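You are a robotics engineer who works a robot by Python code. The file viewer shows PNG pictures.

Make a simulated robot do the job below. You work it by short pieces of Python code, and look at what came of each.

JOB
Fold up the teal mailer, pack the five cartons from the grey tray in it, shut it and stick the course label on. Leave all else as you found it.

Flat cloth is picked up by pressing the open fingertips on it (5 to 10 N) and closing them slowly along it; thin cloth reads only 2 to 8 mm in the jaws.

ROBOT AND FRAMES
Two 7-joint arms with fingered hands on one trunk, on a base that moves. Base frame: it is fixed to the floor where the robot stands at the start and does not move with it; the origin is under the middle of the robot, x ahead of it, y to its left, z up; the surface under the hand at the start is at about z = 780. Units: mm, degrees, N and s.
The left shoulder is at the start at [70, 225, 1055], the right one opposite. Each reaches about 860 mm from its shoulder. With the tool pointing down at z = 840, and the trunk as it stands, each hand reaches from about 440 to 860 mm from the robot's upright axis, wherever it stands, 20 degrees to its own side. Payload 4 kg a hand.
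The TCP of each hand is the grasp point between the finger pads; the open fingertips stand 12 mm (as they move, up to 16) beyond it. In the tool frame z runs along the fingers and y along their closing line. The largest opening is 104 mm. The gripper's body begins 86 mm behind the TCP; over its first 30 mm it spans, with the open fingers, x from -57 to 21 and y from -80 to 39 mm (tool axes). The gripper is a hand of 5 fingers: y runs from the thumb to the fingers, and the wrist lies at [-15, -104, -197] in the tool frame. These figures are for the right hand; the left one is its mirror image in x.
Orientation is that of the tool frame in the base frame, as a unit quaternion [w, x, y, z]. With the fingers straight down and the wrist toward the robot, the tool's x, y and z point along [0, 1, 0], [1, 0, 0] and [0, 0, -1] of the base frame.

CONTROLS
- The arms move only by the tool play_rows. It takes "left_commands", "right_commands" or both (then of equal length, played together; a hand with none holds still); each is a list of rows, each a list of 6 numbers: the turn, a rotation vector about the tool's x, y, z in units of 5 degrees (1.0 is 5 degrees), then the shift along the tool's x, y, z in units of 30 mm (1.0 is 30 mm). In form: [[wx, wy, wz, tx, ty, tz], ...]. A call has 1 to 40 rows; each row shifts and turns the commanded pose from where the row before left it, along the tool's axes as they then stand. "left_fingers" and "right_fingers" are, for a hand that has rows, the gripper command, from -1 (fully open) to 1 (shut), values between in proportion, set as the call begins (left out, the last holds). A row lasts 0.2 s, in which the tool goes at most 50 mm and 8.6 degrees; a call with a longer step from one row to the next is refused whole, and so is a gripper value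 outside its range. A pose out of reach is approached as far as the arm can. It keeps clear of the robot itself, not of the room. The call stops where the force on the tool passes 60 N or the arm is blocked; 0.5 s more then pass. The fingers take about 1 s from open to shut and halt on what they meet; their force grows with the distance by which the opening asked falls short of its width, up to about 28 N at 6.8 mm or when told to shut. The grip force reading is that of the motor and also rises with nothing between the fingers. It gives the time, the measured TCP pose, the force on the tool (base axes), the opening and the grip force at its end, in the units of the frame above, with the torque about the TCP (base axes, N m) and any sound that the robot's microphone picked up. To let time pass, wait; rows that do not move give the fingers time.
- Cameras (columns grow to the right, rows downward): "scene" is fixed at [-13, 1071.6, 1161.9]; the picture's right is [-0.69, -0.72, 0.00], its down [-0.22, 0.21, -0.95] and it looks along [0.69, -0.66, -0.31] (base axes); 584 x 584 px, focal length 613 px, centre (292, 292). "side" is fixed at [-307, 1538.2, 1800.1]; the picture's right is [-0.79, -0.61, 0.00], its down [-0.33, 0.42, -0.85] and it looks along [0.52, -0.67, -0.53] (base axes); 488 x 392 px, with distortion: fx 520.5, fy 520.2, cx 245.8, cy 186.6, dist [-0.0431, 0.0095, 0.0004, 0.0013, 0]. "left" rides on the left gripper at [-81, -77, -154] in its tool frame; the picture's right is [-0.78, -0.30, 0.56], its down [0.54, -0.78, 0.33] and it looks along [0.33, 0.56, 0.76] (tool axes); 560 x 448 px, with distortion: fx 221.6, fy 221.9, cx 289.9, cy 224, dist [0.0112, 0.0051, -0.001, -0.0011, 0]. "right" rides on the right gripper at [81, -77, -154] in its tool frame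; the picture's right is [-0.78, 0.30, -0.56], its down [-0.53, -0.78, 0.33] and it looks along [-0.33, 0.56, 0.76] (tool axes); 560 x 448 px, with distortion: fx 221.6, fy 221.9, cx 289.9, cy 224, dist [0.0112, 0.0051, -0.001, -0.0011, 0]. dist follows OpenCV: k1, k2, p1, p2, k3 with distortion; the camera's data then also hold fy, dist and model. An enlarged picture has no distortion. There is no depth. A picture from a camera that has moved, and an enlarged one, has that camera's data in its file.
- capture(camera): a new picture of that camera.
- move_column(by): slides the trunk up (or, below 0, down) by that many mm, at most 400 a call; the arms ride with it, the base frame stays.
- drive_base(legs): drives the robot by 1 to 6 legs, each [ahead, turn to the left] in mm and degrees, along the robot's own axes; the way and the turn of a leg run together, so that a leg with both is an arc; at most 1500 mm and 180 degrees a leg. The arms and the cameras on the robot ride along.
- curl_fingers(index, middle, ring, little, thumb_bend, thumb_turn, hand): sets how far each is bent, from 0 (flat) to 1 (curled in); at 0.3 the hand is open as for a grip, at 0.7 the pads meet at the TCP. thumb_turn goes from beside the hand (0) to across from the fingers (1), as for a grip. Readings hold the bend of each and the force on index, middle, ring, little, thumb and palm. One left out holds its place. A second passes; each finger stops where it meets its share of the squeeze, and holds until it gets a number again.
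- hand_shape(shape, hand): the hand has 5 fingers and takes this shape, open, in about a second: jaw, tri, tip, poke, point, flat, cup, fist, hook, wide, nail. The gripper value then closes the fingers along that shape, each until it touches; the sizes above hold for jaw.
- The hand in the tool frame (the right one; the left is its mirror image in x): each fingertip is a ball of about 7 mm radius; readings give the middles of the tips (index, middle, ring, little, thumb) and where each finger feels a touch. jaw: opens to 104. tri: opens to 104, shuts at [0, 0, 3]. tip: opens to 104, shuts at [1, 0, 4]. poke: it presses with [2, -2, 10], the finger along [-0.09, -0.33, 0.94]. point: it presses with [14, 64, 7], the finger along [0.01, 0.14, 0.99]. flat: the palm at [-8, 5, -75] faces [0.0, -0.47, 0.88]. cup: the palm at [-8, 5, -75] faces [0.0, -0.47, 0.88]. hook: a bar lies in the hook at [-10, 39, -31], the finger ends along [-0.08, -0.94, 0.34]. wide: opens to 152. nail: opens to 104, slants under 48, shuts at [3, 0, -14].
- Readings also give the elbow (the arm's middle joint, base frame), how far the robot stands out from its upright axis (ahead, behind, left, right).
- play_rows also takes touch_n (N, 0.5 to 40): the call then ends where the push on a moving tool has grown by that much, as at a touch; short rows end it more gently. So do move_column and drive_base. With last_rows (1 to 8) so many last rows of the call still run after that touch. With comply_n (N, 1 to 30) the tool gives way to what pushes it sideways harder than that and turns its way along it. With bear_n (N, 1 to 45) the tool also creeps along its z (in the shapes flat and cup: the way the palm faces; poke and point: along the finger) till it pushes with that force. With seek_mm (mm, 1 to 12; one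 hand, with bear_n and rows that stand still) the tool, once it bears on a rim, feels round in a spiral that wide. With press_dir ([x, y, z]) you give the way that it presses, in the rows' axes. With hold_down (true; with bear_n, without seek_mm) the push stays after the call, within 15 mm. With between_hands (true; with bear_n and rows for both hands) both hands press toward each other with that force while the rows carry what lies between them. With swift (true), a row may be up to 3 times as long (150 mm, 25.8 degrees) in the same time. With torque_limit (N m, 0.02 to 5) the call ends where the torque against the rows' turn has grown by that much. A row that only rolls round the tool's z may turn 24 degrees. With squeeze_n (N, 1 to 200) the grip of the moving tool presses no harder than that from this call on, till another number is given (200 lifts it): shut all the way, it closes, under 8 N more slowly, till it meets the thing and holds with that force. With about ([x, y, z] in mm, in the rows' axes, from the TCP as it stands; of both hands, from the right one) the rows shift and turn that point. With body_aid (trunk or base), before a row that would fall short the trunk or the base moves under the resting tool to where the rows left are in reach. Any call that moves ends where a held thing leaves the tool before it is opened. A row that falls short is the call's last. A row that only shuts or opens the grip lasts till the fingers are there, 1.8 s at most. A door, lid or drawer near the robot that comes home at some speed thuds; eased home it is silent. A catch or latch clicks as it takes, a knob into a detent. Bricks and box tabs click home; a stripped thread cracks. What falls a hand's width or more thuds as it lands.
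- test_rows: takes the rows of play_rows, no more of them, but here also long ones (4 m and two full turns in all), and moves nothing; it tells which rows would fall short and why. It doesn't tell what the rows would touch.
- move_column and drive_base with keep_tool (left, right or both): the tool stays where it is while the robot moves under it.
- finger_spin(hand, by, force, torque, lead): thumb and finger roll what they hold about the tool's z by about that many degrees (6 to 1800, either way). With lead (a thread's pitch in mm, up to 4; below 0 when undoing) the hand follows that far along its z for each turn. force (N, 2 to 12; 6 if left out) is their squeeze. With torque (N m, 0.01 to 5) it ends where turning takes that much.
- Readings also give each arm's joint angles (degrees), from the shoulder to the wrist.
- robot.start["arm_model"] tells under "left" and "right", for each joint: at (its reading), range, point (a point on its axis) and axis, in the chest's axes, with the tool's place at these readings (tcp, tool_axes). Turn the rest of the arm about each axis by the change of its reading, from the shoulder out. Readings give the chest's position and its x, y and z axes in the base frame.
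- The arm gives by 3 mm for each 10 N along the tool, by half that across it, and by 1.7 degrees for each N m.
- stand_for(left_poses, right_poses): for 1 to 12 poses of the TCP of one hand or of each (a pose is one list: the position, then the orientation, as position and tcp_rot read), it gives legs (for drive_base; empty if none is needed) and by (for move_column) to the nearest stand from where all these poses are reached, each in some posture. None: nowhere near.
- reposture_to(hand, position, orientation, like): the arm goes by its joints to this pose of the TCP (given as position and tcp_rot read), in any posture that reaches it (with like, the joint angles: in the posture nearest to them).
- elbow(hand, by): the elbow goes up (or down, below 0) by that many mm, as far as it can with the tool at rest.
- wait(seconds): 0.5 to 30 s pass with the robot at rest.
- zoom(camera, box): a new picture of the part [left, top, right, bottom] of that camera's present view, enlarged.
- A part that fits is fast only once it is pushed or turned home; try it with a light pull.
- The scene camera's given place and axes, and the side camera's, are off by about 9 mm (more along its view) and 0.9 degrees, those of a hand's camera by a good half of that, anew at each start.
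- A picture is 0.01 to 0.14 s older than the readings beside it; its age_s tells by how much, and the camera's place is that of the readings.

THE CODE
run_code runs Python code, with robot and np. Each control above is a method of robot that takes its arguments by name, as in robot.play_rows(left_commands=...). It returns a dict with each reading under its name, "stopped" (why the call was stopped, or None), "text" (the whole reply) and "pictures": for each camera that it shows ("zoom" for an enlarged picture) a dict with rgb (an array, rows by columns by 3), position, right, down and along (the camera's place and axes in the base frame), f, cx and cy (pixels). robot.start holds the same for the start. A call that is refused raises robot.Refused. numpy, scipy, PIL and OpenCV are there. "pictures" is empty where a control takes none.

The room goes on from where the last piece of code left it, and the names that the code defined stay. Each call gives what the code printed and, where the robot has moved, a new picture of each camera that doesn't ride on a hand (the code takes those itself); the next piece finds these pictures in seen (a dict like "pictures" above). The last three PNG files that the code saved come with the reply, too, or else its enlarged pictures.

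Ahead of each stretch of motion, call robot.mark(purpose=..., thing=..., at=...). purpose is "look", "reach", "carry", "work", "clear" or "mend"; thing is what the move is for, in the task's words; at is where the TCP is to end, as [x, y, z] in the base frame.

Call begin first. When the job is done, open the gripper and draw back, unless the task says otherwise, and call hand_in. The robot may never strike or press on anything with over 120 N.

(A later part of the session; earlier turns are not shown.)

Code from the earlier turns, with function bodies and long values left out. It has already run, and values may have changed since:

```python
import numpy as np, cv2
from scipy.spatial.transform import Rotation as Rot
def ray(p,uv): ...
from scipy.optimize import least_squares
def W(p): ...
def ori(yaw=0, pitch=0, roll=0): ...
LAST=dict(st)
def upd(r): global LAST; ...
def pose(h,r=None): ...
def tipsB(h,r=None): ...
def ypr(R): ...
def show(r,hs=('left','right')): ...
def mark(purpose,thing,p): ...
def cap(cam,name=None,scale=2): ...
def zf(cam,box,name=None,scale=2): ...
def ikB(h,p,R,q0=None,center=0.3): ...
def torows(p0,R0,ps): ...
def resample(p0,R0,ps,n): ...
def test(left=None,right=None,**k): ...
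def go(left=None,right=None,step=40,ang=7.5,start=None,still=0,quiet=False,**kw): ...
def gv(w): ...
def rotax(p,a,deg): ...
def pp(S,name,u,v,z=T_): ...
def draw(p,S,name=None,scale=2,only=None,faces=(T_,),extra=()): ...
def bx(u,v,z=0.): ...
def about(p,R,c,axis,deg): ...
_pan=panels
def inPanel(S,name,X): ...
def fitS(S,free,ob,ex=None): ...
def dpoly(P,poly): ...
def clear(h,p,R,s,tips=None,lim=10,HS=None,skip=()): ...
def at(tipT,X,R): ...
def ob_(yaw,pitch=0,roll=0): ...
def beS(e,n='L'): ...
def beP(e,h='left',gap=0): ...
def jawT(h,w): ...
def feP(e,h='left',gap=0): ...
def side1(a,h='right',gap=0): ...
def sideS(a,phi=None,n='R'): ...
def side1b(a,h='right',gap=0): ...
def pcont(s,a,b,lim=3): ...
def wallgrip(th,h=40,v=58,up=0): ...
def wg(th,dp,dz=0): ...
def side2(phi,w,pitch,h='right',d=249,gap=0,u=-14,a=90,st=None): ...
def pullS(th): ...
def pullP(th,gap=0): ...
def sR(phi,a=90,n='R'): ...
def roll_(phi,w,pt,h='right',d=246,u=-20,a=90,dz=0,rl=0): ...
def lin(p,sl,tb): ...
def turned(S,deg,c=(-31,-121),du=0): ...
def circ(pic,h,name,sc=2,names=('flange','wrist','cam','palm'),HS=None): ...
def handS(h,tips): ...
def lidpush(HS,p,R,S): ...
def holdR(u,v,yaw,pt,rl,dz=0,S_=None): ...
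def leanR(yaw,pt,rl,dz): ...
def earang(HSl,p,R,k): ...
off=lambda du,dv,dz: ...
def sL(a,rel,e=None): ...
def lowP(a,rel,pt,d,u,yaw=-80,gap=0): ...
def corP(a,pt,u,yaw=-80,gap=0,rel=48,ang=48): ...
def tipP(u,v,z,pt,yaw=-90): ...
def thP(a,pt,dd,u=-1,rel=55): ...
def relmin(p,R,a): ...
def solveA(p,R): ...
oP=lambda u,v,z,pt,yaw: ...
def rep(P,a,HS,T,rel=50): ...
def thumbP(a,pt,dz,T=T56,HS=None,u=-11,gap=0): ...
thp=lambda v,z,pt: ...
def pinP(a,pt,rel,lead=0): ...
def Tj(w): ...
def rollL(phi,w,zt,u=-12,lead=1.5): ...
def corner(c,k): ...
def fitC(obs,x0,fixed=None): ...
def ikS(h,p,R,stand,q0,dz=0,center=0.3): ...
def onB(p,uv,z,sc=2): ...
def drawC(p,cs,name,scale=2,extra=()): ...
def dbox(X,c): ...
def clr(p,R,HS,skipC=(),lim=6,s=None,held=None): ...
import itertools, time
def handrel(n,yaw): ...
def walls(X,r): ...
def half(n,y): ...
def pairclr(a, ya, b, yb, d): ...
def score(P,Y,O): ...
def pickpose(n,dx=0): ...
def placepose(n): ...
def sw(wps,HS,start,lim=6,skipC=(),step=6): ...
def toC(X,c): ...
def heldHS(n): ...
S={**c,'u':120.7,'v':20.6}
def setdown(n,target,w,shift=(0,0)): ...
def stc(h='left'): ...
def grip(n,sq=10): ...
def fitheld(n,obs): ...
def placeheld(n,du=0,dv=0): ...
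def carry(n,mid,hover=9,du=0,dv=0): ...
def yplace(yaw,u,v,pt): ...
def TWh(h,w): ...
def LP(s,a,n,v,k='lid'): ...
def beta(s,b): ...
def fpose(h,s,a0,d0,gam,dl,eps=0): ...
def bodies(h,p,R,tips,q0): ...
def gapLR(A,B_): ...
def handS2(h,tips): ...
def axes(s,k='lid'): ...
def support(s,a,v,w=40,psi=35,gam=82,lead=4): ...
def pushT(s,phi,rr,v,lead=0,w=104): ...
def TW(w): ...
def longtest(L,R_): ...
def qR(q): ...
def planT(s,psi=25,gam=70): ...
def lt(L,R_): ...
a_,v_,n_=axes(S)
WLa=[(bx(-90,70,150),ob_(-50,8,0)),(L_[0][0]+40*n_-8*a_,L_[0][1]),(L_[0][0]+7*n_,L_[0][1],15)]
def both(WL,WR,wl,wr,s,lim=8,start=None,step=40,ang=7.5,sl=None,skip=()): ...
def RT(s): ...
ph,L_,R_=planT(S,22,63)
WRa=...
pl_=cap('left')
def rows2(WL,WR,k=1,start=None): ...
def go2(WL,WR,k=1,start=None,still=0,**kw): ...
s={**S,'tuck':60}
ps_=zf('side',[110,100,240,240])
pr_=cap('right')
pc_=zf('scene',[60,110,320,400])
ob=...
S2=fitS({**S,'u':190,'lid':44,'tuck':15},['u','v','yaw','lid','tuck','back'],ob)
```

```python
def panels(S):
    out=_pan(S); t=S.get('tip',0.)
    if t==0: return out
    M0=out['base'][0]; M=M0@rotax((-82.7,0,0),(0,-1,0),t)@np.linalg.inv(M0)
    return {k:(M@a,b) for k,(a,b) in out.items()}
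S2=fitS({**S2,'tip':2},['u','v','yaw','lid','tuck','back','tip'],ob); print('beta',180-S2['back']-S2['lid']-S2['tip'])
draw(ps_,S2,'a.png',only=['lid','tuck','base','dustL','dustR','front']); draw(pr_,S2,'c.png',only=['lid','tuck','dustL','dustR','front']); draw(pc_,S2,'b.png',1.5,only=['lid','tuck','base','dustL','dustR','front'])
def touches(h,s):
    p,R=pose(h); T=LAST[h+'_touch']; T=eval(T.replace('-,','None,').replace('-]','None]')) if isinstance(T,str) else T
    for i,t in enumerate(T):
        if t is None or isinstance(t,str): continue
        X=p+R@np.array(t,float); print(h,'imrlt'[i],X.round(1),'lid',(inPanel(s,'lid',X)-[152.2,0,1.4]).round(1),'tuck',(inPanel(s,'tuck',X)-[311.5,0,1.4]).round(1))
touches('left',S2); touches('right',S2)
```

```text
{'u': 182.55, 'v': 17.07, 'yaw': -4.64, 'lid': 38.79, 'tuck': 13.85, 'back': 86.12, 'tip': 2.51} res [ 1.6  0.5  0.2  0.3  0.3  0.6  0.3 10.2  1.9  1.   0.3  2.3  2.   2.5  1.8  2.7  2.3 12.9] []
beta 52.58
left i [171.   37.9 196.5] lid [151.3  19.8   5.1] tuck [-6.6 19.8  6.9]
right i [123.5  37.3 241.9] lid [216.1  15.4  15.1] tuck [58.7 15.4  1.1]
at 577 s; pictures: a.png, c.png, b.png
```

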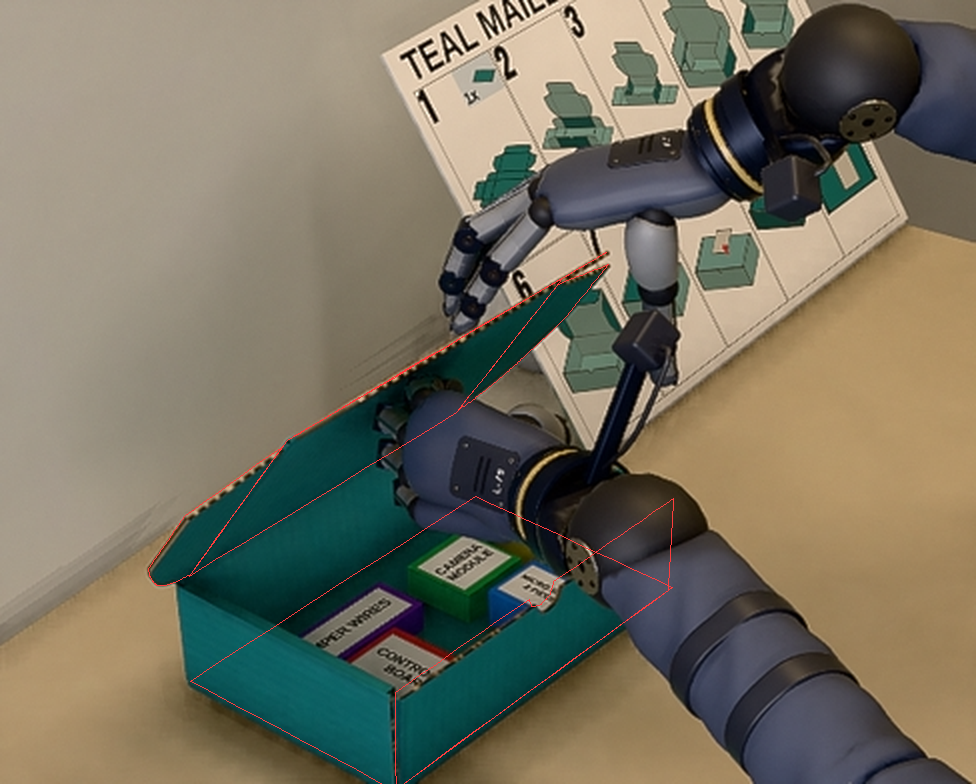

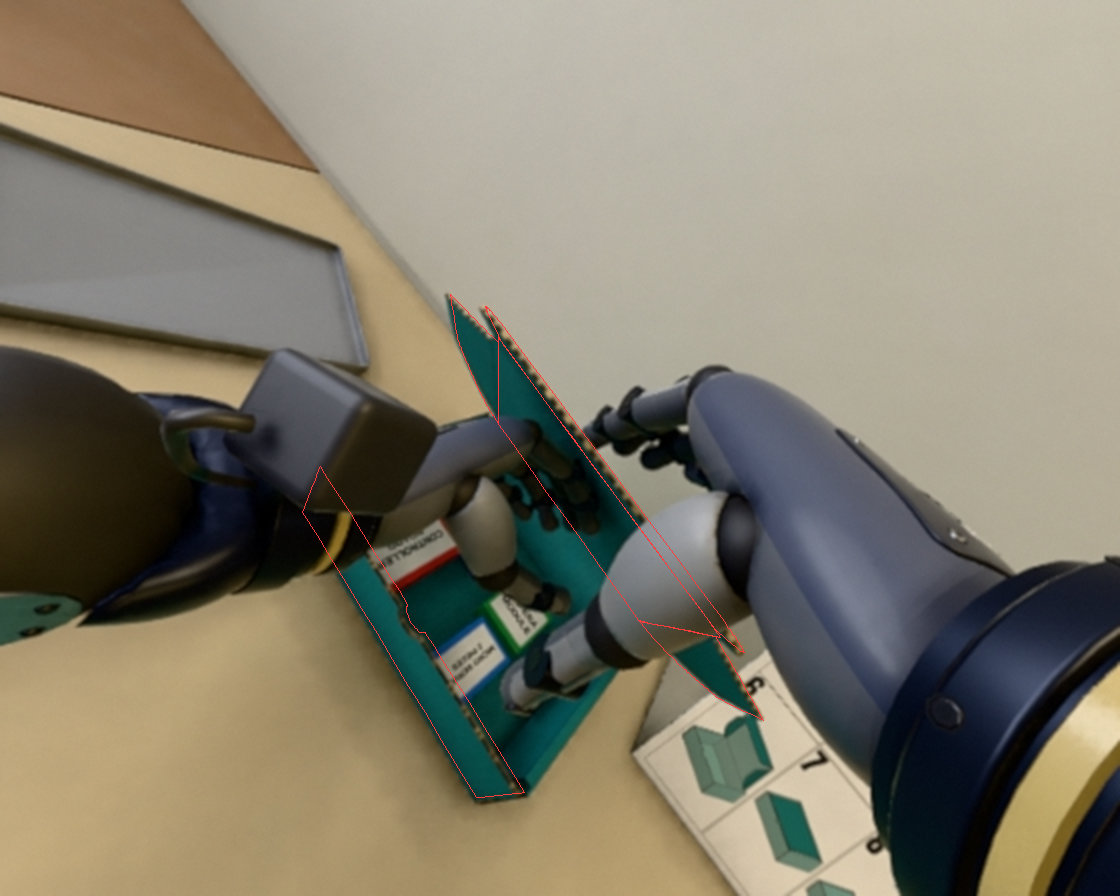

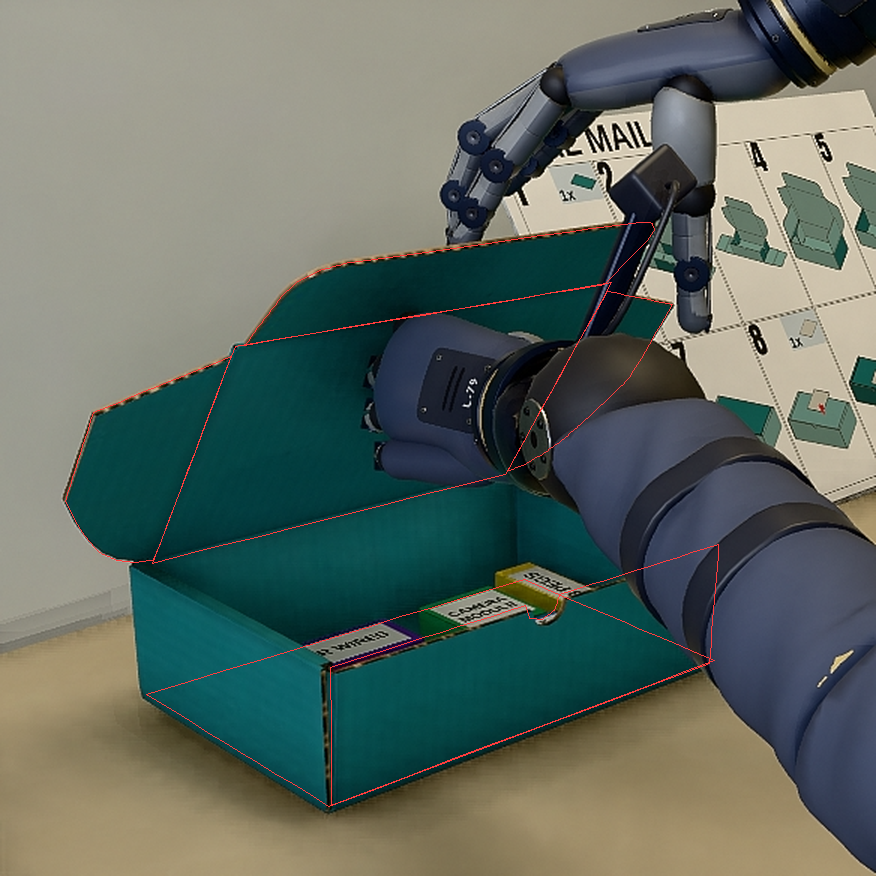

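```python
ob2=[o for i,o in enumerate(ob) if i not in (7,17)]
def tch(h,i=0):
    p,R=pose(h); T=LAST[h+'_touch']; T=eval(T.replace('-,','None,').replace('-]','None]')) if isinstance(T,str) else T; return p+R@np.array(T[i],float)
XL,XR=tch('left'),tch('right')
S2=fitS(S2,['u','v','yaw','lid','tuck','back','tip'],ob2,ex=lambda s:[inPanel(s,'lid',XL)[2]-2.8,inPanel(s,'tuck',XR)[2]-0]); print('beta',180-S2['back']-S2['lid']-S2['tip'])
touches('left',S2); touches('right',S2)
a_,v_,n_=axes(S2); pl,Rl=pose('left'); pr,Rr=pose('right'); TL=np.array(LAST['left_fingertips']); TR=np.array(LAST['right_fingertips']); print(TL,TR)
HL=handS2('left',TL); HRr=handS2('right',TR)
kc=XL+9*n_
for rot in (0,10,20,30,38):
    P=about(pl,Rl,kc,v_,-rot); o=[]
    for f in (13,30,45,60,75,85,95):
        c_=clear('left',*P,{**S2,'tuck':f},HS=HL,lim=40); t_=[(v,k) for k,v in c_.items() if 'tuck' in k and k[:2] not in('i2','i3')]; o.append('%d:%s%.0f'%(f,min(t_)[1][:3],min(t_)[0]))
    c_=clear('left',*P,S2,HS=HL,lim=22); q,e,a,pts=ikB('left',*P,center=0.02)
    print(rot,o,{k:v for k,v in c_.items() if 'tuck' not in k and (v<6 or 'lid' not in k)},q.round(),pts[3].round(),pts[5].round())
```

```text
{'u': 182.44, 'v': 18.01, 'yaw': -4.32, 'lid': 39.56, 'tuck': 13.64, 'back': 85.82, 'tip': 2.95} res [1.7 0.5 0.8 1.5 0.6 0.7 0.7 1.1 1.4 1.4 0.3 1.  1.3 1.3 2.  2. ] [1.6 0. ]
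beta 51.67
left i [171.   37.9 196.5] lid [150.  19.   3.] tuck [-8.3 19.   5.1]
right i [123.5  37.3 241.9] lid [215.   14.8  12.1] tuck [56.9 14.8 -1.4]
[[ -6.2  25.1   4.1]
 [ 11.7  28.4   3.7]
 [ 28.   28.   -0.6]
 [ 42.9  30.1 -11.6]
 [  0.4 -27.9   2.9]] [[  6.4  51.8   4. ]
 [-10.2  59.    4.6]
 [-28.7  59.5  -0.4]
 [-41.9  53.5 -17.4]
 [  0.2 -60.3   2.3]]
0 ['13:i1>-0', '30:pal-4', '45:pal-13', '60:pal-12', '75:pal-11', '85:pal-14', '95:m1>-10'] {'i1>lid': -3.8, 'i2>lid': -3.8, 'm1>lid': -0.5, 'm2>lid': -0.5, 'i3>lid': -0.0, 'm3>lid': 5.6} [ 31.   0. -23.  74.  12. -22.  67.] [-325.  227.  149.] [-40. 114. 199.]
10 ['13:i1>0', '30:i1>0', '45:pal-8', '60:pal-12', '75:pal-14', '85:pal-12', '95:pal-12'] {'i1>lid': -3.8, 'i2>lid': -3.8, 'm1>lid': -3.6, 'm2>lid': -3.6, 'i3>lid': -2.6, 'm3>lid': 0.1, 'iT>lid': 3.9} [ 31.   0. -24.  68.  12.  -6.  64.] [-327.  227.  147.] [-38. 114. 163.]
20 ['13:i1>0', '30:i1>0', '45:i1>-1', '60:pal-13', '75:i1>-9', '85:pal-12', '95:pal-11'] {'m1>lid': -6.6, 'm2>lid': -6.6, 'm3>lid': -5.3, 'i2>lid': -5.0, 'i3>lid': -5.0, 'i1>lid': -3.6, 'iT>lid': 0.3, 'r2>lid': 2.0, 'r3>lid': 2.0, 'r1>lid': 2.7, 'mT>lid': 3.1} [ 33.  -0. -26.  59.  12.  11.  63.] [-319.  225.  153.] [-30. 114. 127.]
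30 ['13:i1>-0', '30:i1>-0', '45:i1>-0', '60:pal-5', '75:pal-15', '85:pal-11', '95:pal-10'] {'m2>lid': -9.6, 'm1>lid': -9.3, 'm3>lid': -8.4, 'i2>lid': -7.1, 'i3>lid': -7.1, 'r2>lid': -5.3, 'r3>lid': -5.3, 'i1>lid': -3.3, 'iT>lid': -3.2, 'mT>lid': -3.1, 'r1>lid': -2.5, 'rT>lid': 1.8} [ 37.  -2. -28.  45.  11.  30.  62.] [-300.  214.  169.] [-16. 113.  94.]
38 ['13:i1>-0', '30:i1>-1', '45:i1>-1', '60:i1>-1', '75:pal-13', '85:pal-11', '95:pal-15'] {'r2>lid': -9.0, 'i2>lid': -8.6, 'i3>lid': -8.6, 'm1>lid': -8.6, 'm2>lid': -8.6, 'mT>lid': -8.0, 'r3>lid': -7.9, 'r1>lid': -6.6, 'm3>lid': -6.1, 'iT>lid': -5.9, 'rT>lid': -4.9, 'i1>lid': -2.9, 'lT>lid': -0.3, 'l3>lid': 1.4, 'l2>lid': 3.6, 'flange>front': 14.5, 'palm>front': 17.6} [ 44.  -6. -29.  26.  10.  48.  62.] [-271.  193.  199.] [ -1. 111.  69.]
at 577 s; pictures: none, as the robot has not moved
```

```python
S0={**S2,'tip':0.,'tuck':0}
PN=panels(S0); Ml=PN['lid'][0]
def panelclear(X,r,M,poly): return dpoly((X-M[:3,3])@M[:3,:3],poly)-r
TK={f:panels({**S0,'tuck':f})['tuck'] for f in (20,40,60,80,100)}
def cornerpt(f,r,v):  # centre of a ball of radius r in the corner at fold f
    return LP(S0,159.3-(r+1.4)*np.tan(np.radians(f/2)),r+1.4,v)
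res=[]; t0=time.time(); rng=np.random.default_rng(0)
HSs={w:handS2('left',TWh('left',w)) for w in (3,40,104)}
Rs=Rot.random(2500,random_state=1).as_matrix()
for R in Rs:
    wr=R@np.array([15,-104,-197.])
    if wr[0]>-60 or wr[1]<-20 or wr[2]<-125: continue
    for w,(N,C,r) in HSs.items():
        X0=C@R.T
        for nm in ('iT','tT','mT'):
            i=N.index(nm)
            for v in (20,60,95):
                p=cornerpt(100,r[i],v)-X0[i]; X=p+X0; d=[]
                for k in ('lid','dustL'): d.append(panelclear(X,r,*PN[k]).min())
                if min(d)<-1: continue
                for f in TK: d.append(panelclear(X,r,*TK[f]).min())
                if min(d)<-1.5: continue
                o=min(panelclear(X,r,*PN[k]).min() for k in('front','outL','stL'))
                if o<8 or (X[:,2]-r).min()<15: continue
                res.append((w,nm,v,R,p,o))
    if time.time()-t0>100: break
print(len(res),time.time()-t0)
from collections import Counter
print(Counter((x[0],x[1],x[2]) for x in res))
for x in res[:60]:
    wr=x[4]+x[3]@np.array([15,-104,-197.]); print(x[:3],ypr(x[3]).round(),'wrist',wr.round(),'z',x[3][:,2].round(2),'y',x[3][:,1].round(2))
```

```text
32 33.339654207229614
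Counter({(104, 'iT', 95): 11, (104, 'iT', 60): 5, (40, 'tT', 95): 3, (40, 'tT', 60): 3, (104, 'tT', 20): 3, (104, 'tT', 95): 2, (40, 'tT', 20): 2, (104, 'iT', 20): 2, (3, 'tT', 95): 1})
(104, 'iT', 95) [  -4.  -30. -105.] wrist [ 19. 313. 206.] z [ 0.1 -1.   0.2] y [ 0.9 -0.1 -0.5]
(104, 'tT', 95) [  27.    2. -101.] wrist [ 59. 266. 132.] z [ 0.4 -0.9  0.2] y [0.9 0.5 0. ]
(40, 'tT', 95) [-84. -53. 151.] wrist [ 54. 280. 145.] z [ 0.6 -0.6  0.5] y [ 0.1 -0.6 -0.8]
(40, 'tT', 20) [-103.  -48.  150.] wrist [109. 234. 133.] z [ 0.3 -0.8  0.6] y [-0.2 -0.7 -0.8]
(40, 'tT', 60) [-103.  -48.  150.] wrist [112. 274. 133.] z [ 0.3 -0.8  0.6] y [-0.2 -0.7 -0.8]
(40, 'tT', 60) [-67. -37. 153.] wrist [ 20. 187.  95.] z [ 0.6 -0.3  0.7] y [ 0.3 -0.7 -0.6]
(40, 'tT', 95) [-67. -37. 153.] wrist [ 22. 222.  95.] z [ 0.6 -0.3  0.7] y [ 0.3 -0.7 -0.6]
(3, 'tT', 95) [ -46.  -67. -146.] wrist [119. 324. 208.] z [ 0.1 -0.9  0.3] y [ 0.3 -0.3 -0.9]
(40, 'tT', 20) [ -46.  -67. -146.] wrist [118. 245. 190.] z [ 0.1 -0.9  0.3] y [ 0.3 -0.3 -0.9]
(40, 'tT', 60) [ -46.  -67. -146.] wrist [121. 285. 190.] z [ 0.1 -0.9  0.3] y [ 0.3 -0.3 -0.9]
(40, 'tT', 95) [ -46.  -67. -146.] wrist [124. 319. 190.] z [ 0.1 -0.9  0.3] y [ 0.3 -0.3 -0.9]
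(104, 'tT', 20) [ -46.  -67. -146.] wrist [127. 235. 161.] z [ 0.1 -0.9  0.3] y [ 0.3 -0.3 -0.9]
(104, 'iT', 20) [ -18.  -29. -153.] wrist [-23. 177. 102.] z [ 0.3 -0.6  0.8] y [ 0.8 -0.3 -0.5]
(104, 'iT', 60) [ -18.  -29. -153.] wrist [-20. 217. 102.] z [ 0.3 -0.6  0.8] y [ 0.8 -0.3 -0.5]
(104, 'iT', 95) [ -18.  -29. -153.] wrist [-17. 252. 102.] z [ 0.3 -0.6  0.8] y [ 0.8 -0.3 -0.5]
(104, 'iT', 95) [  25.   -4. -122.] wrist [-39. 185.  76.] z [ 0.4 -0.8  0.5] y [ 0.9  0.4 -0.1]
(104, 'tT', 20) [  -5.  -63. -119.] wrist [ 73. 214. 176.] z [ 0.4 -0.9  0.2] y [ 0.5 -0.  -0.9]
(104, 'iT', 60) [ -14.  -25. -142.] wrist [ -8. 236. 106.] z [ 0.2 -0.7  0.7] y [ 0.9 -0.2 -0.4]
(104, 'iT', 95) [ -14.  -25. -142.] wrist [ -5. 270. 106.] z [ 0.2 -0.7  0.7] y [ 0.9 -0.2 -0.4]
(104, 'iT', 95) [   6.    7. -119.] wrist [ 19. 263.  55.] z [ 0.  -0.9  0.5] y [1.  0.1 0.1]
(104, 'iT', 60) [  -5.   12. -104.] wrist [ 52. 279.  87.] z [-0.1 -1.   0.2] y [ 1.  -0.1  0.2]
(104, 'iT', 95) [  -5.   12. -104.] wrist [ 54. 314.  87.] z [-0.1 -1.   0.2] y [ 1.  -0.1  0.2]
(104, 'iT', 95) [  19.  -18. -134.] wrist [-50. 171.  92.] z [ 0.4 -0.6  0.7] y [ 0.9  0.3 -0.3]
(104, 'iT', 95) [   2.  -27. -128.] wrist [-29. 253. 140.] z [ 0.3 -0.8  0.5] y [ 0.9  0.  -0.5]
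(104, 'tT', 20) [  12.  -61. -104.] wrist [ 64. 208. 196.] z [ 0.4 -0.9  0.1] y [ 0.5  0.1 -0.9]
(104, 'iT', 20) [ -20.  -21. -141.] wrist [ 15. 214.  89.] z [ 0.1 -0.7  0.7] y [ 0.9 -0.3 -0.4]
(104, 'iT', 60) [ -20.  -21. -141.] wrist [ 18. 254.  89.] z [ 0.1 -0.7  0.7] y [ 0.9 -0.3 -0.4]
(104, 'iT', 95) [ -20.  -21. -141.] wrist [ 21. 289.  89.] z [ 0.1 -0.7  0.7] y [ 0.9 -0.3 -0.4]
(104, 'iT', 95) [  -9.  -23. -114.] wrist [ 23. 315. 161.] z [ 0.  -0.9  0.4] y [ 0.9 -0.1 -0.4]
(104, 'iT', 60) [  -6.  -15. -123.] wrist [  7. 254. 110.] z [ 0.1 -0.8  0.5] y [ 1.  -0.1 -0.3]
(104, 'iT', 95) [  -6.  -15. -123.] wrist [ 10. 289. 110.] z [ 0.1 -0.8  0.5] y [ 1.  -0.1 -0.3]
(104, 'tT', 95) [  39.   -5. -114.] wrist [ 32. 216.  95.] z [ 0.6 -0.7  0.4] y [ 0.8  0.6 -0.1]
at 577 s; pictures: none, as the robot has not moved
```

```python
SA={**S2,'tip':0.,'tuck':0,'back':84.5}; SA=beta(SA,76)
SF={**SA,'u':120.,'v':19.,'yaw':1.}
def cpose(s,a=136,v=100,gam=50): return fpose('left',{**s,'dustL':0},a,v-114.5,gam,3)
G=cpose(SF); PRE=(G[0]-70*G[1][:,2],G[1])
print(clear('left',*G,SF,HS=handS2('left',TWh('left',3)),lim=9),ikB('left',*G)[0].round())
print(clear('left',*PRE,SF,HS=handS2('left',TWh('left',44)),lim=30),ikB('left',*PRE)[0].round())
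pl,Rl=pose('left'); pr,Rr=pose('right'); tip=tipsB('right')[0]
def ft(b,f,r=56): return LP({**beta(SA,b),'tuck':f},159.3+r,-8.4,15,'tuck')
print(tip,ft(54,8),ft(60,2),ft(68,1),ft(73,0,62))
d0=pr-tip
WR=[(ft(54,6)+d0,Rr,9),(ft(61,2)+d0,Rr,14),(ft(68,1,58)+d0,Rr,14),(ft(74,0,64)+d0,Rr,14),(ft(76,0,84)+d0+[-12,0,0],Rr,20),(ft(76,0,80)+d0+[-62,0,-6],ori(20,16),30),(np.array([62,30,150.]),ori(2,10),35)]
WL=[(pl+[-3,0,-2],Rl,4),(pl+[-25,25,0],Rl,14),(np.array([95,150,225.]),Rot.from_rotvec(Rot.from_matrix(PRE[1]@Rl.T).as_rotvec()*.6).as_matrix()@Rl),(PRE[0]+[-15,8,0],PRE[1]),PRE]
both(WL,WR,40,104,SA,lim=12,sl=lambda f:{**beta(SA,np.interp(f,[0,.1,.45,1],[52,54,75,76])),'tuck':np.interp(f,[0,.15,1],[12,2,0])})
test(WL,WR)
```

```text
{'tT>lid': -0.3, 'iT>lid': 0.1, 'mT>lid': 0.1, 't2>lid': 0.9, 'rT>dustL': 1.3, 't2>dustL': 1.6, 'rT>lid': 2.8, 'mT>dustL': 3.7, 'lT>dustL': 3.8, 'i3>lid': 5.5, 'm3>lid': 6.2, 't2>tuck': 6.2, 'l3>dustL': 6.8, 'm3>dustL': 7.2, 'tT>dustL': 7.5, 'r3>dustL': 7.8} [ 59.  27. -48.  58.  91. -37.  12.]
{} [ 60.  32. -42.  62.  92. -44.  12.]
[125.7  37.2 246.2] [145.3  35.9 247. ] [169.5  34.  261.9] [197.8  31.9 274.5] [214.9  30.6 286.1]
rows 19 gap (27, 'palm', 'iT', 0.3) q {'left': array([ 57.,  29., -33.,  62.,  84., -49.,  12.]), 'right': array([ 70.,  14., -79.,  85.,  26., -76.,  71.])}
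  left {'i1>tuck': (-3.9, 0.3), 'i2>tuck': (-3.9, 0.3), 'i1>lid': (-3.7, 0.3), 'i2>lid': (-3.7, 0.3), 'i3>lid': (-0.6, 0.3), 'm1>lid': (1.1, 0.3), 'm2>lid': (1.1, 0.3), 'iT>lid': (6.5, 0.3), 'm3>lid': (7.0, 0.3), 'palm>tuck': (7.6, 0.3), 'm1>tuck': (7.8, 0.3), 'i3>tuck': (8.3, 0.3), 'm2>tuck': (10.6, 0.3)}
  right {'iT>tuck': (-8.3, 3.7), 'i3>tuck': (-8.1, 4.7), 'mT>tuck': (-5.2, 6.0), 'm3>tuck': (-1.5, 6.0), 'i2>tuck': (-0.7, 4.3), 'm2>tuck': (2.8, 6.0), 'rT>tuck': (4.7, 6.0), 'r3>tuck': (7.7, 6.0), 'r2>tuck': (10.5, 6.0)}
rows 19 every row is in reach
left fingertips at the last pose, as now bent (base frame): [[764.0, 708.0, 1039.0], [769.0, 719.0, 1027.0], [769.0, 733.0, 1017.0], [769.0, 752.0, 1014.0], [712.0, 707.0, 1025.0]]
right fingertips at the last pose, as now bent (base frame): [[701.0, 570.0, 933.0], [710.0, 554.0, 934.0], [712.0, 537.0, 939.0], [706.0, 522.0, 954.0], [592.0, 545.0, 916.0]]
at 577 s; pictures: scene, side
```

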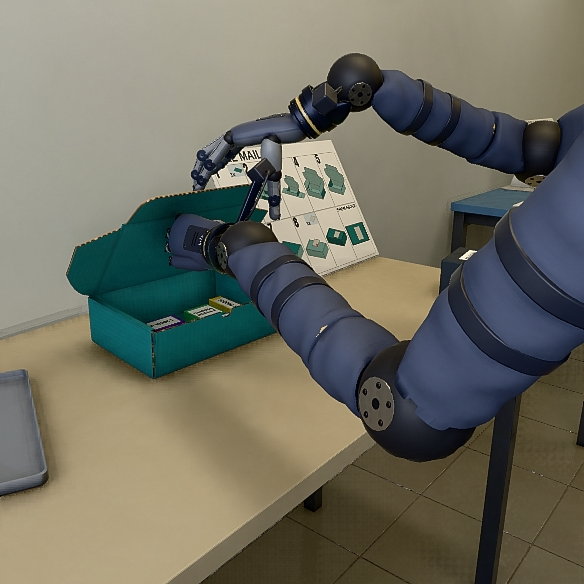

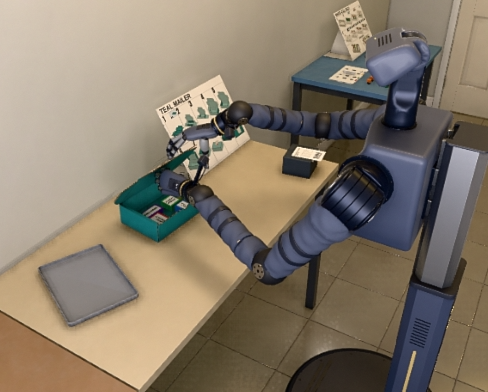

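```python
mark('mend','teal mailer (slid away during the tuck fold)',WR[-1][0])
r=go(WL,WR,left_fingers=gv(44))
ps_=zf('side',[95,100,235,250]); draw(ps_,SA,'a.png',only=['lid','tuck','base','dustL','dustR','front'])
pr_=cap('right'); draw(pr_,SA,'c.png',only=['lid','tuck','front','base']); pc_=zf('scene',[50,110,330,400]); draw(pc_,SA,'b.png',1.5,only=['lid','tuck','base','dustL','dustR','front'])
```

```text
t 581.3 stopped: None | stand [-578.2    9.4    0.6] cz 1203.0
  left p [166.3 174.9 253.4] ypr [ -1.5  11.4 -49.6] F [ 0.4 -0.1  0. ] w 44.4 ff [0.0, 0.0, 0.1, 0.0, 0.1, 0.0] q [ 59.  30. -38.  61.  88. -47.  12.] el [-257.  387.  288.]
  right p [ 58.7  29.2 148. ] ypr [ 2.2  9.9 -0.2] F [ 0.3 -0.3  0.2] w 101.5 ff [0.0, 0.0, 0.0, 0.1, 0.1, 0.0] q [ 60.  11. -66.  86.  17. -80.  61.] el [-220. -258.  264.]
  > left joints allow a turn about the tool's z of: [40.0, -90.0]
  > right joints allow a turn about the tool's z of: [80.0, -120.0]
at 581 s; pictures: scene, side, a.png, c.png, b.png
```

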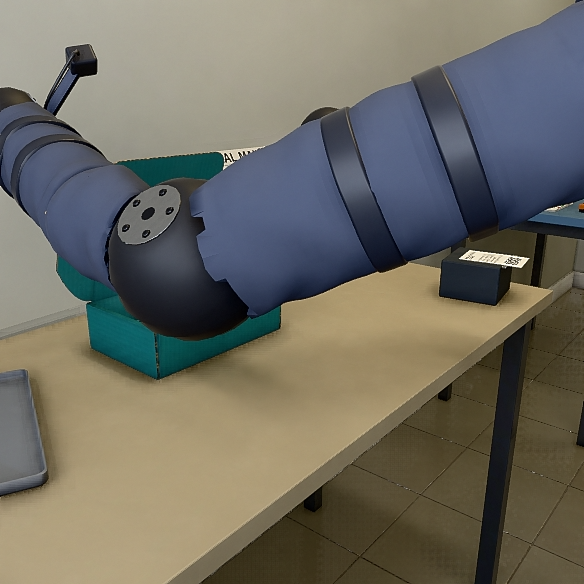

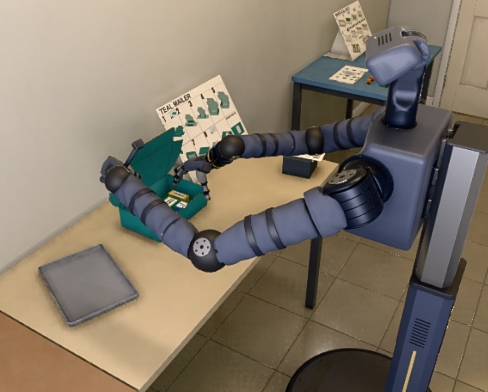

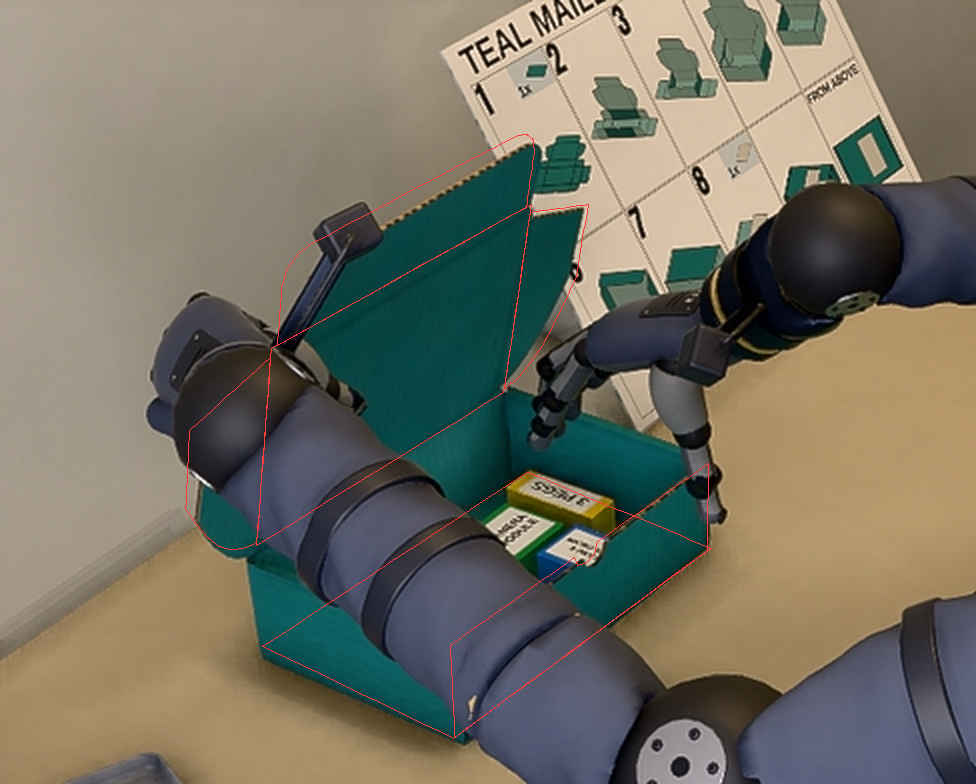

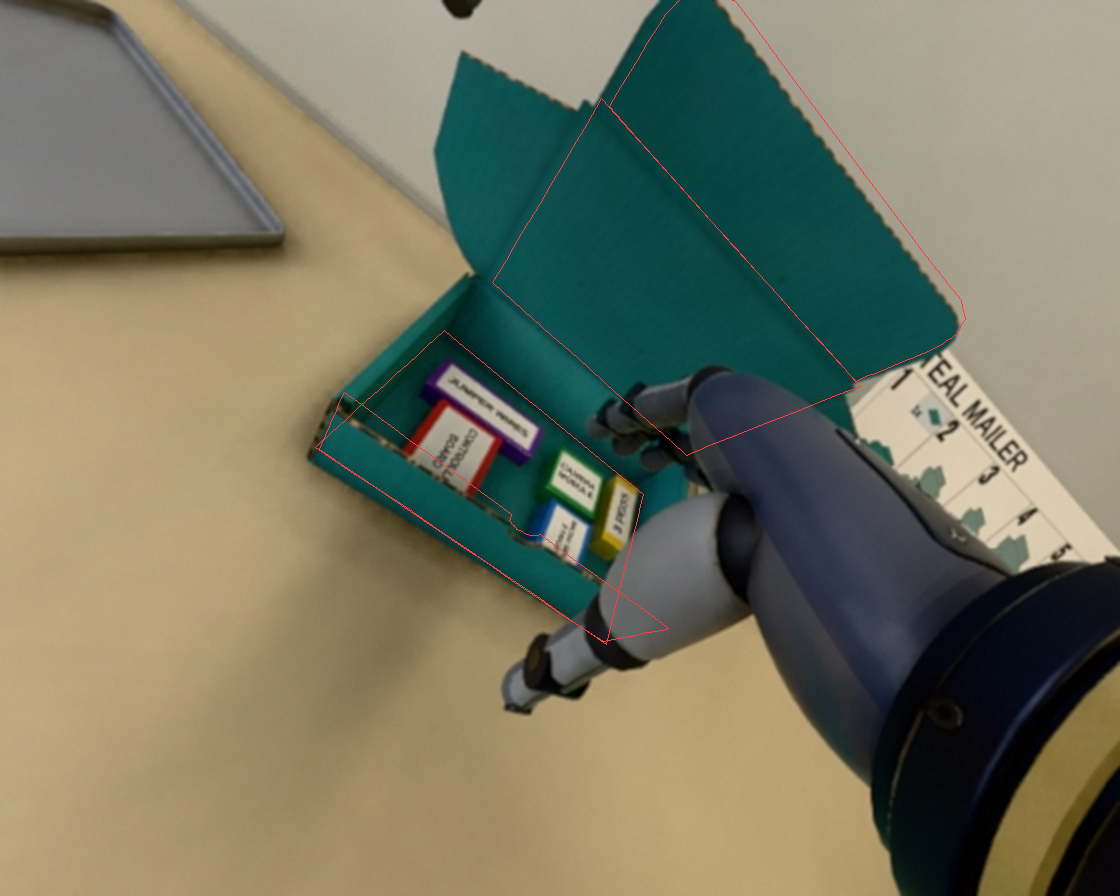

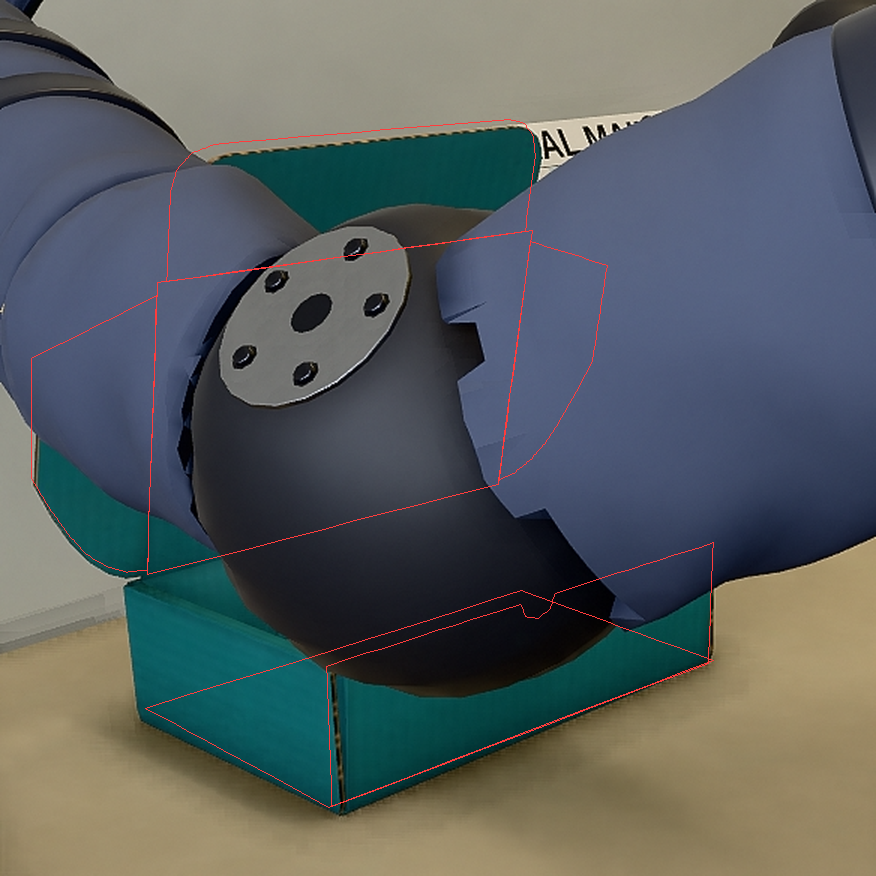

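```python
ob=[(pc_,1.5,(341,816),'base',-82.7,127,0),(pc_,1.5,(140,720),'base',82.7,127,0),(pc_,1.5,(714,662),'base',-82.7,-127,0),(pc_,1.5,(126,585),'outL',82.7,197,0),
(ps_,2,(261,658),'base',82.7,127,0),(ps_,2,(465,743),'base',-82.7,127,0),(ps_,2,(710,551),'base',-82.7,-127,0),(ps_,2,(583,208),'dustR',283,-176.5),(ps_,2,(532,207),'lid',311.5,-114.5),
(pr_,2,(463,53),'dustL',283,176.5),(pr_,2,(435,153),'dustL',222,176.5),(pr_,2,(584,101),'lid',311.5,114.5),(pr_,2,(308,458),'base',-82.7,127,0),(pr_,2,(333,404),'front',-152.5,123),(pr_,2,(857,388),'lid',311.5,-114.5)]
S=fitS(SA,['u','v','yaw','lid','back','front'],ob); print('beta',180-S['back']-S['lid'])
def edgefit(s,k,pts,panel,U):
    def f(x):
        ss={**s,k:x[0]}; A_,B2=W(pp(ss,panel,U,-80)),W(pp(ss,panel,U,80)); o=[]
        for p,sc,uv in pts:
            d=ray(p,np.array(uv)/sc); nn=np.cross(d,B2-A_); o.append((A_-p['position'])@nn/np.linalg.norm(nn))
        return o
    r=least_squares(f,[s.get(k,0.)]); print(k,r.x.round(1),np.round(r.fun,1)); return {**s,k:float(r.x[0])}
S=edgefit(S,'tuck',[(pr_,2,(830,147)),(ps_,2,(460,184)),(pc_,1.5,(380,139))],'tuck',376.5)
Rh=ori(2.5,10); TR=np.array(LAST['right_fingertips'])
H0=at(TR[0],bx(-66,29,57),Rh); H1=(H0[0]+[-(S['u']-120)-9,0,0],Rh)
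print(H0[0],H1[0],clear('right',*H0,S,HS=handS2('right',TR),lim=15),ikB('right',*H0)[0].round(),ikB('right',*H0)[3][3].round())
test(right=[(H0[0]+[0,0,40],Rh),(H0[0],Rh,20),(H1[0],Rh,10)])
```

```text
{'u': 181.79, 'v': 19.67, 'yaw': -1.61, 'lid': 20.29, 'back': 86.24, 'front': 84.06} res [0.6 0.2 0.9 0.5 0.5 1.8 2.6 1.2 2.4 1.9 2.7 1.7 0.8 1.8 0.8] []
beta 73.47
tuck [1.5] [ 0.7  0.1 -0.6]
[59.8 42.1 49.5] [-11.   42.1  49.5] {'lT>front': 10.8, 'l3>front': 10.9, 'i2>front': 12.5, 'iT>front': 12.8, 'i3>front': 13.4, 'l2>front': 13.6} [ 53.   8. -71.  75.   9. -68.  66.] [-241. -242.  231.]
rows 12 every row is in reach
right fingertips at the last pose, as now bent (base frame): [[634.0, 574.0, 837.0], [638.0, 558.0, 836.0], [641.0, 541.0, 840.0], [635.0, 526.0, 856.0], [521.0, 548.0, 817.0]]
at 581 s; pictures: scene, side
```

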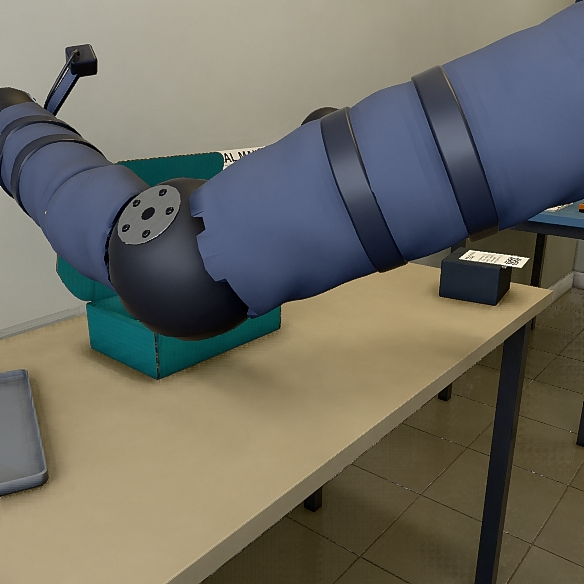

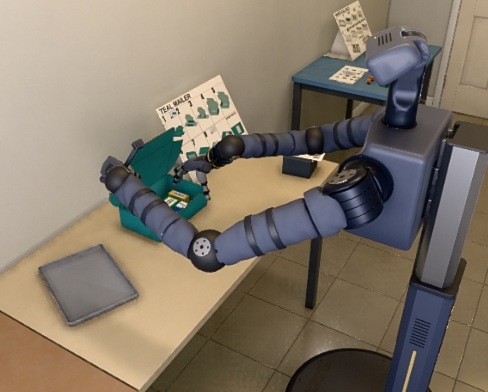

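```python
H0=at(TR[0],bx(-66,15,61.5),Rh); H1=(H0[0]+[-77,0,0],Rh)
mark('mend','teal mailer (draw it back by the front wall)',H1[0])
WR=[(H0[0]+[0,0,36],Rh,32),(H0[0]+[0,0,4],Rh,18),(H0[0]+[-10,0,0],Rh,11),(H1[0],Rh,10),(H1[0]+[7,0,14],Rh,12),(H1[0]+[22,12,85],ori(8,12),36)]
r=go(right=WR)
SB={**S,'u':117,'yaw':1.5}
ps_=zf('side',[95,100,245,260]); draw(ps_,SB,'a.png',only=['lid','tuck','base','dustL','dustR','front'])
pr_=cap('right'); draw(pr_,SB,'c.png',only=['lid','tuck','front','base','dustL']); pl_=cap('left'); draw(pl_,SB,'b.png',only=['lid','tuck','front','base','dustL'])
```

```text
t 585.1 stopped: None | stand [-578.2    9.4    0.6] cz 1202.8
  right p [  3.8  40.3 142.1] ypr [ 8.3 11.6 -0.3] F [ 0.1 -0.5  0. ] w 103.8 ff [0.0, 0.1, 0.1, 0.0, 0.1, 0.1] q [ 56.  15. -68.  98.  14. -82.  63.] el [-237. -279.  243.]
  > right joints allow a turn about the tool's z of: [60.0, -180.0]
at 585 s; pictures: scene, side, a.png, c.png, b.png
```

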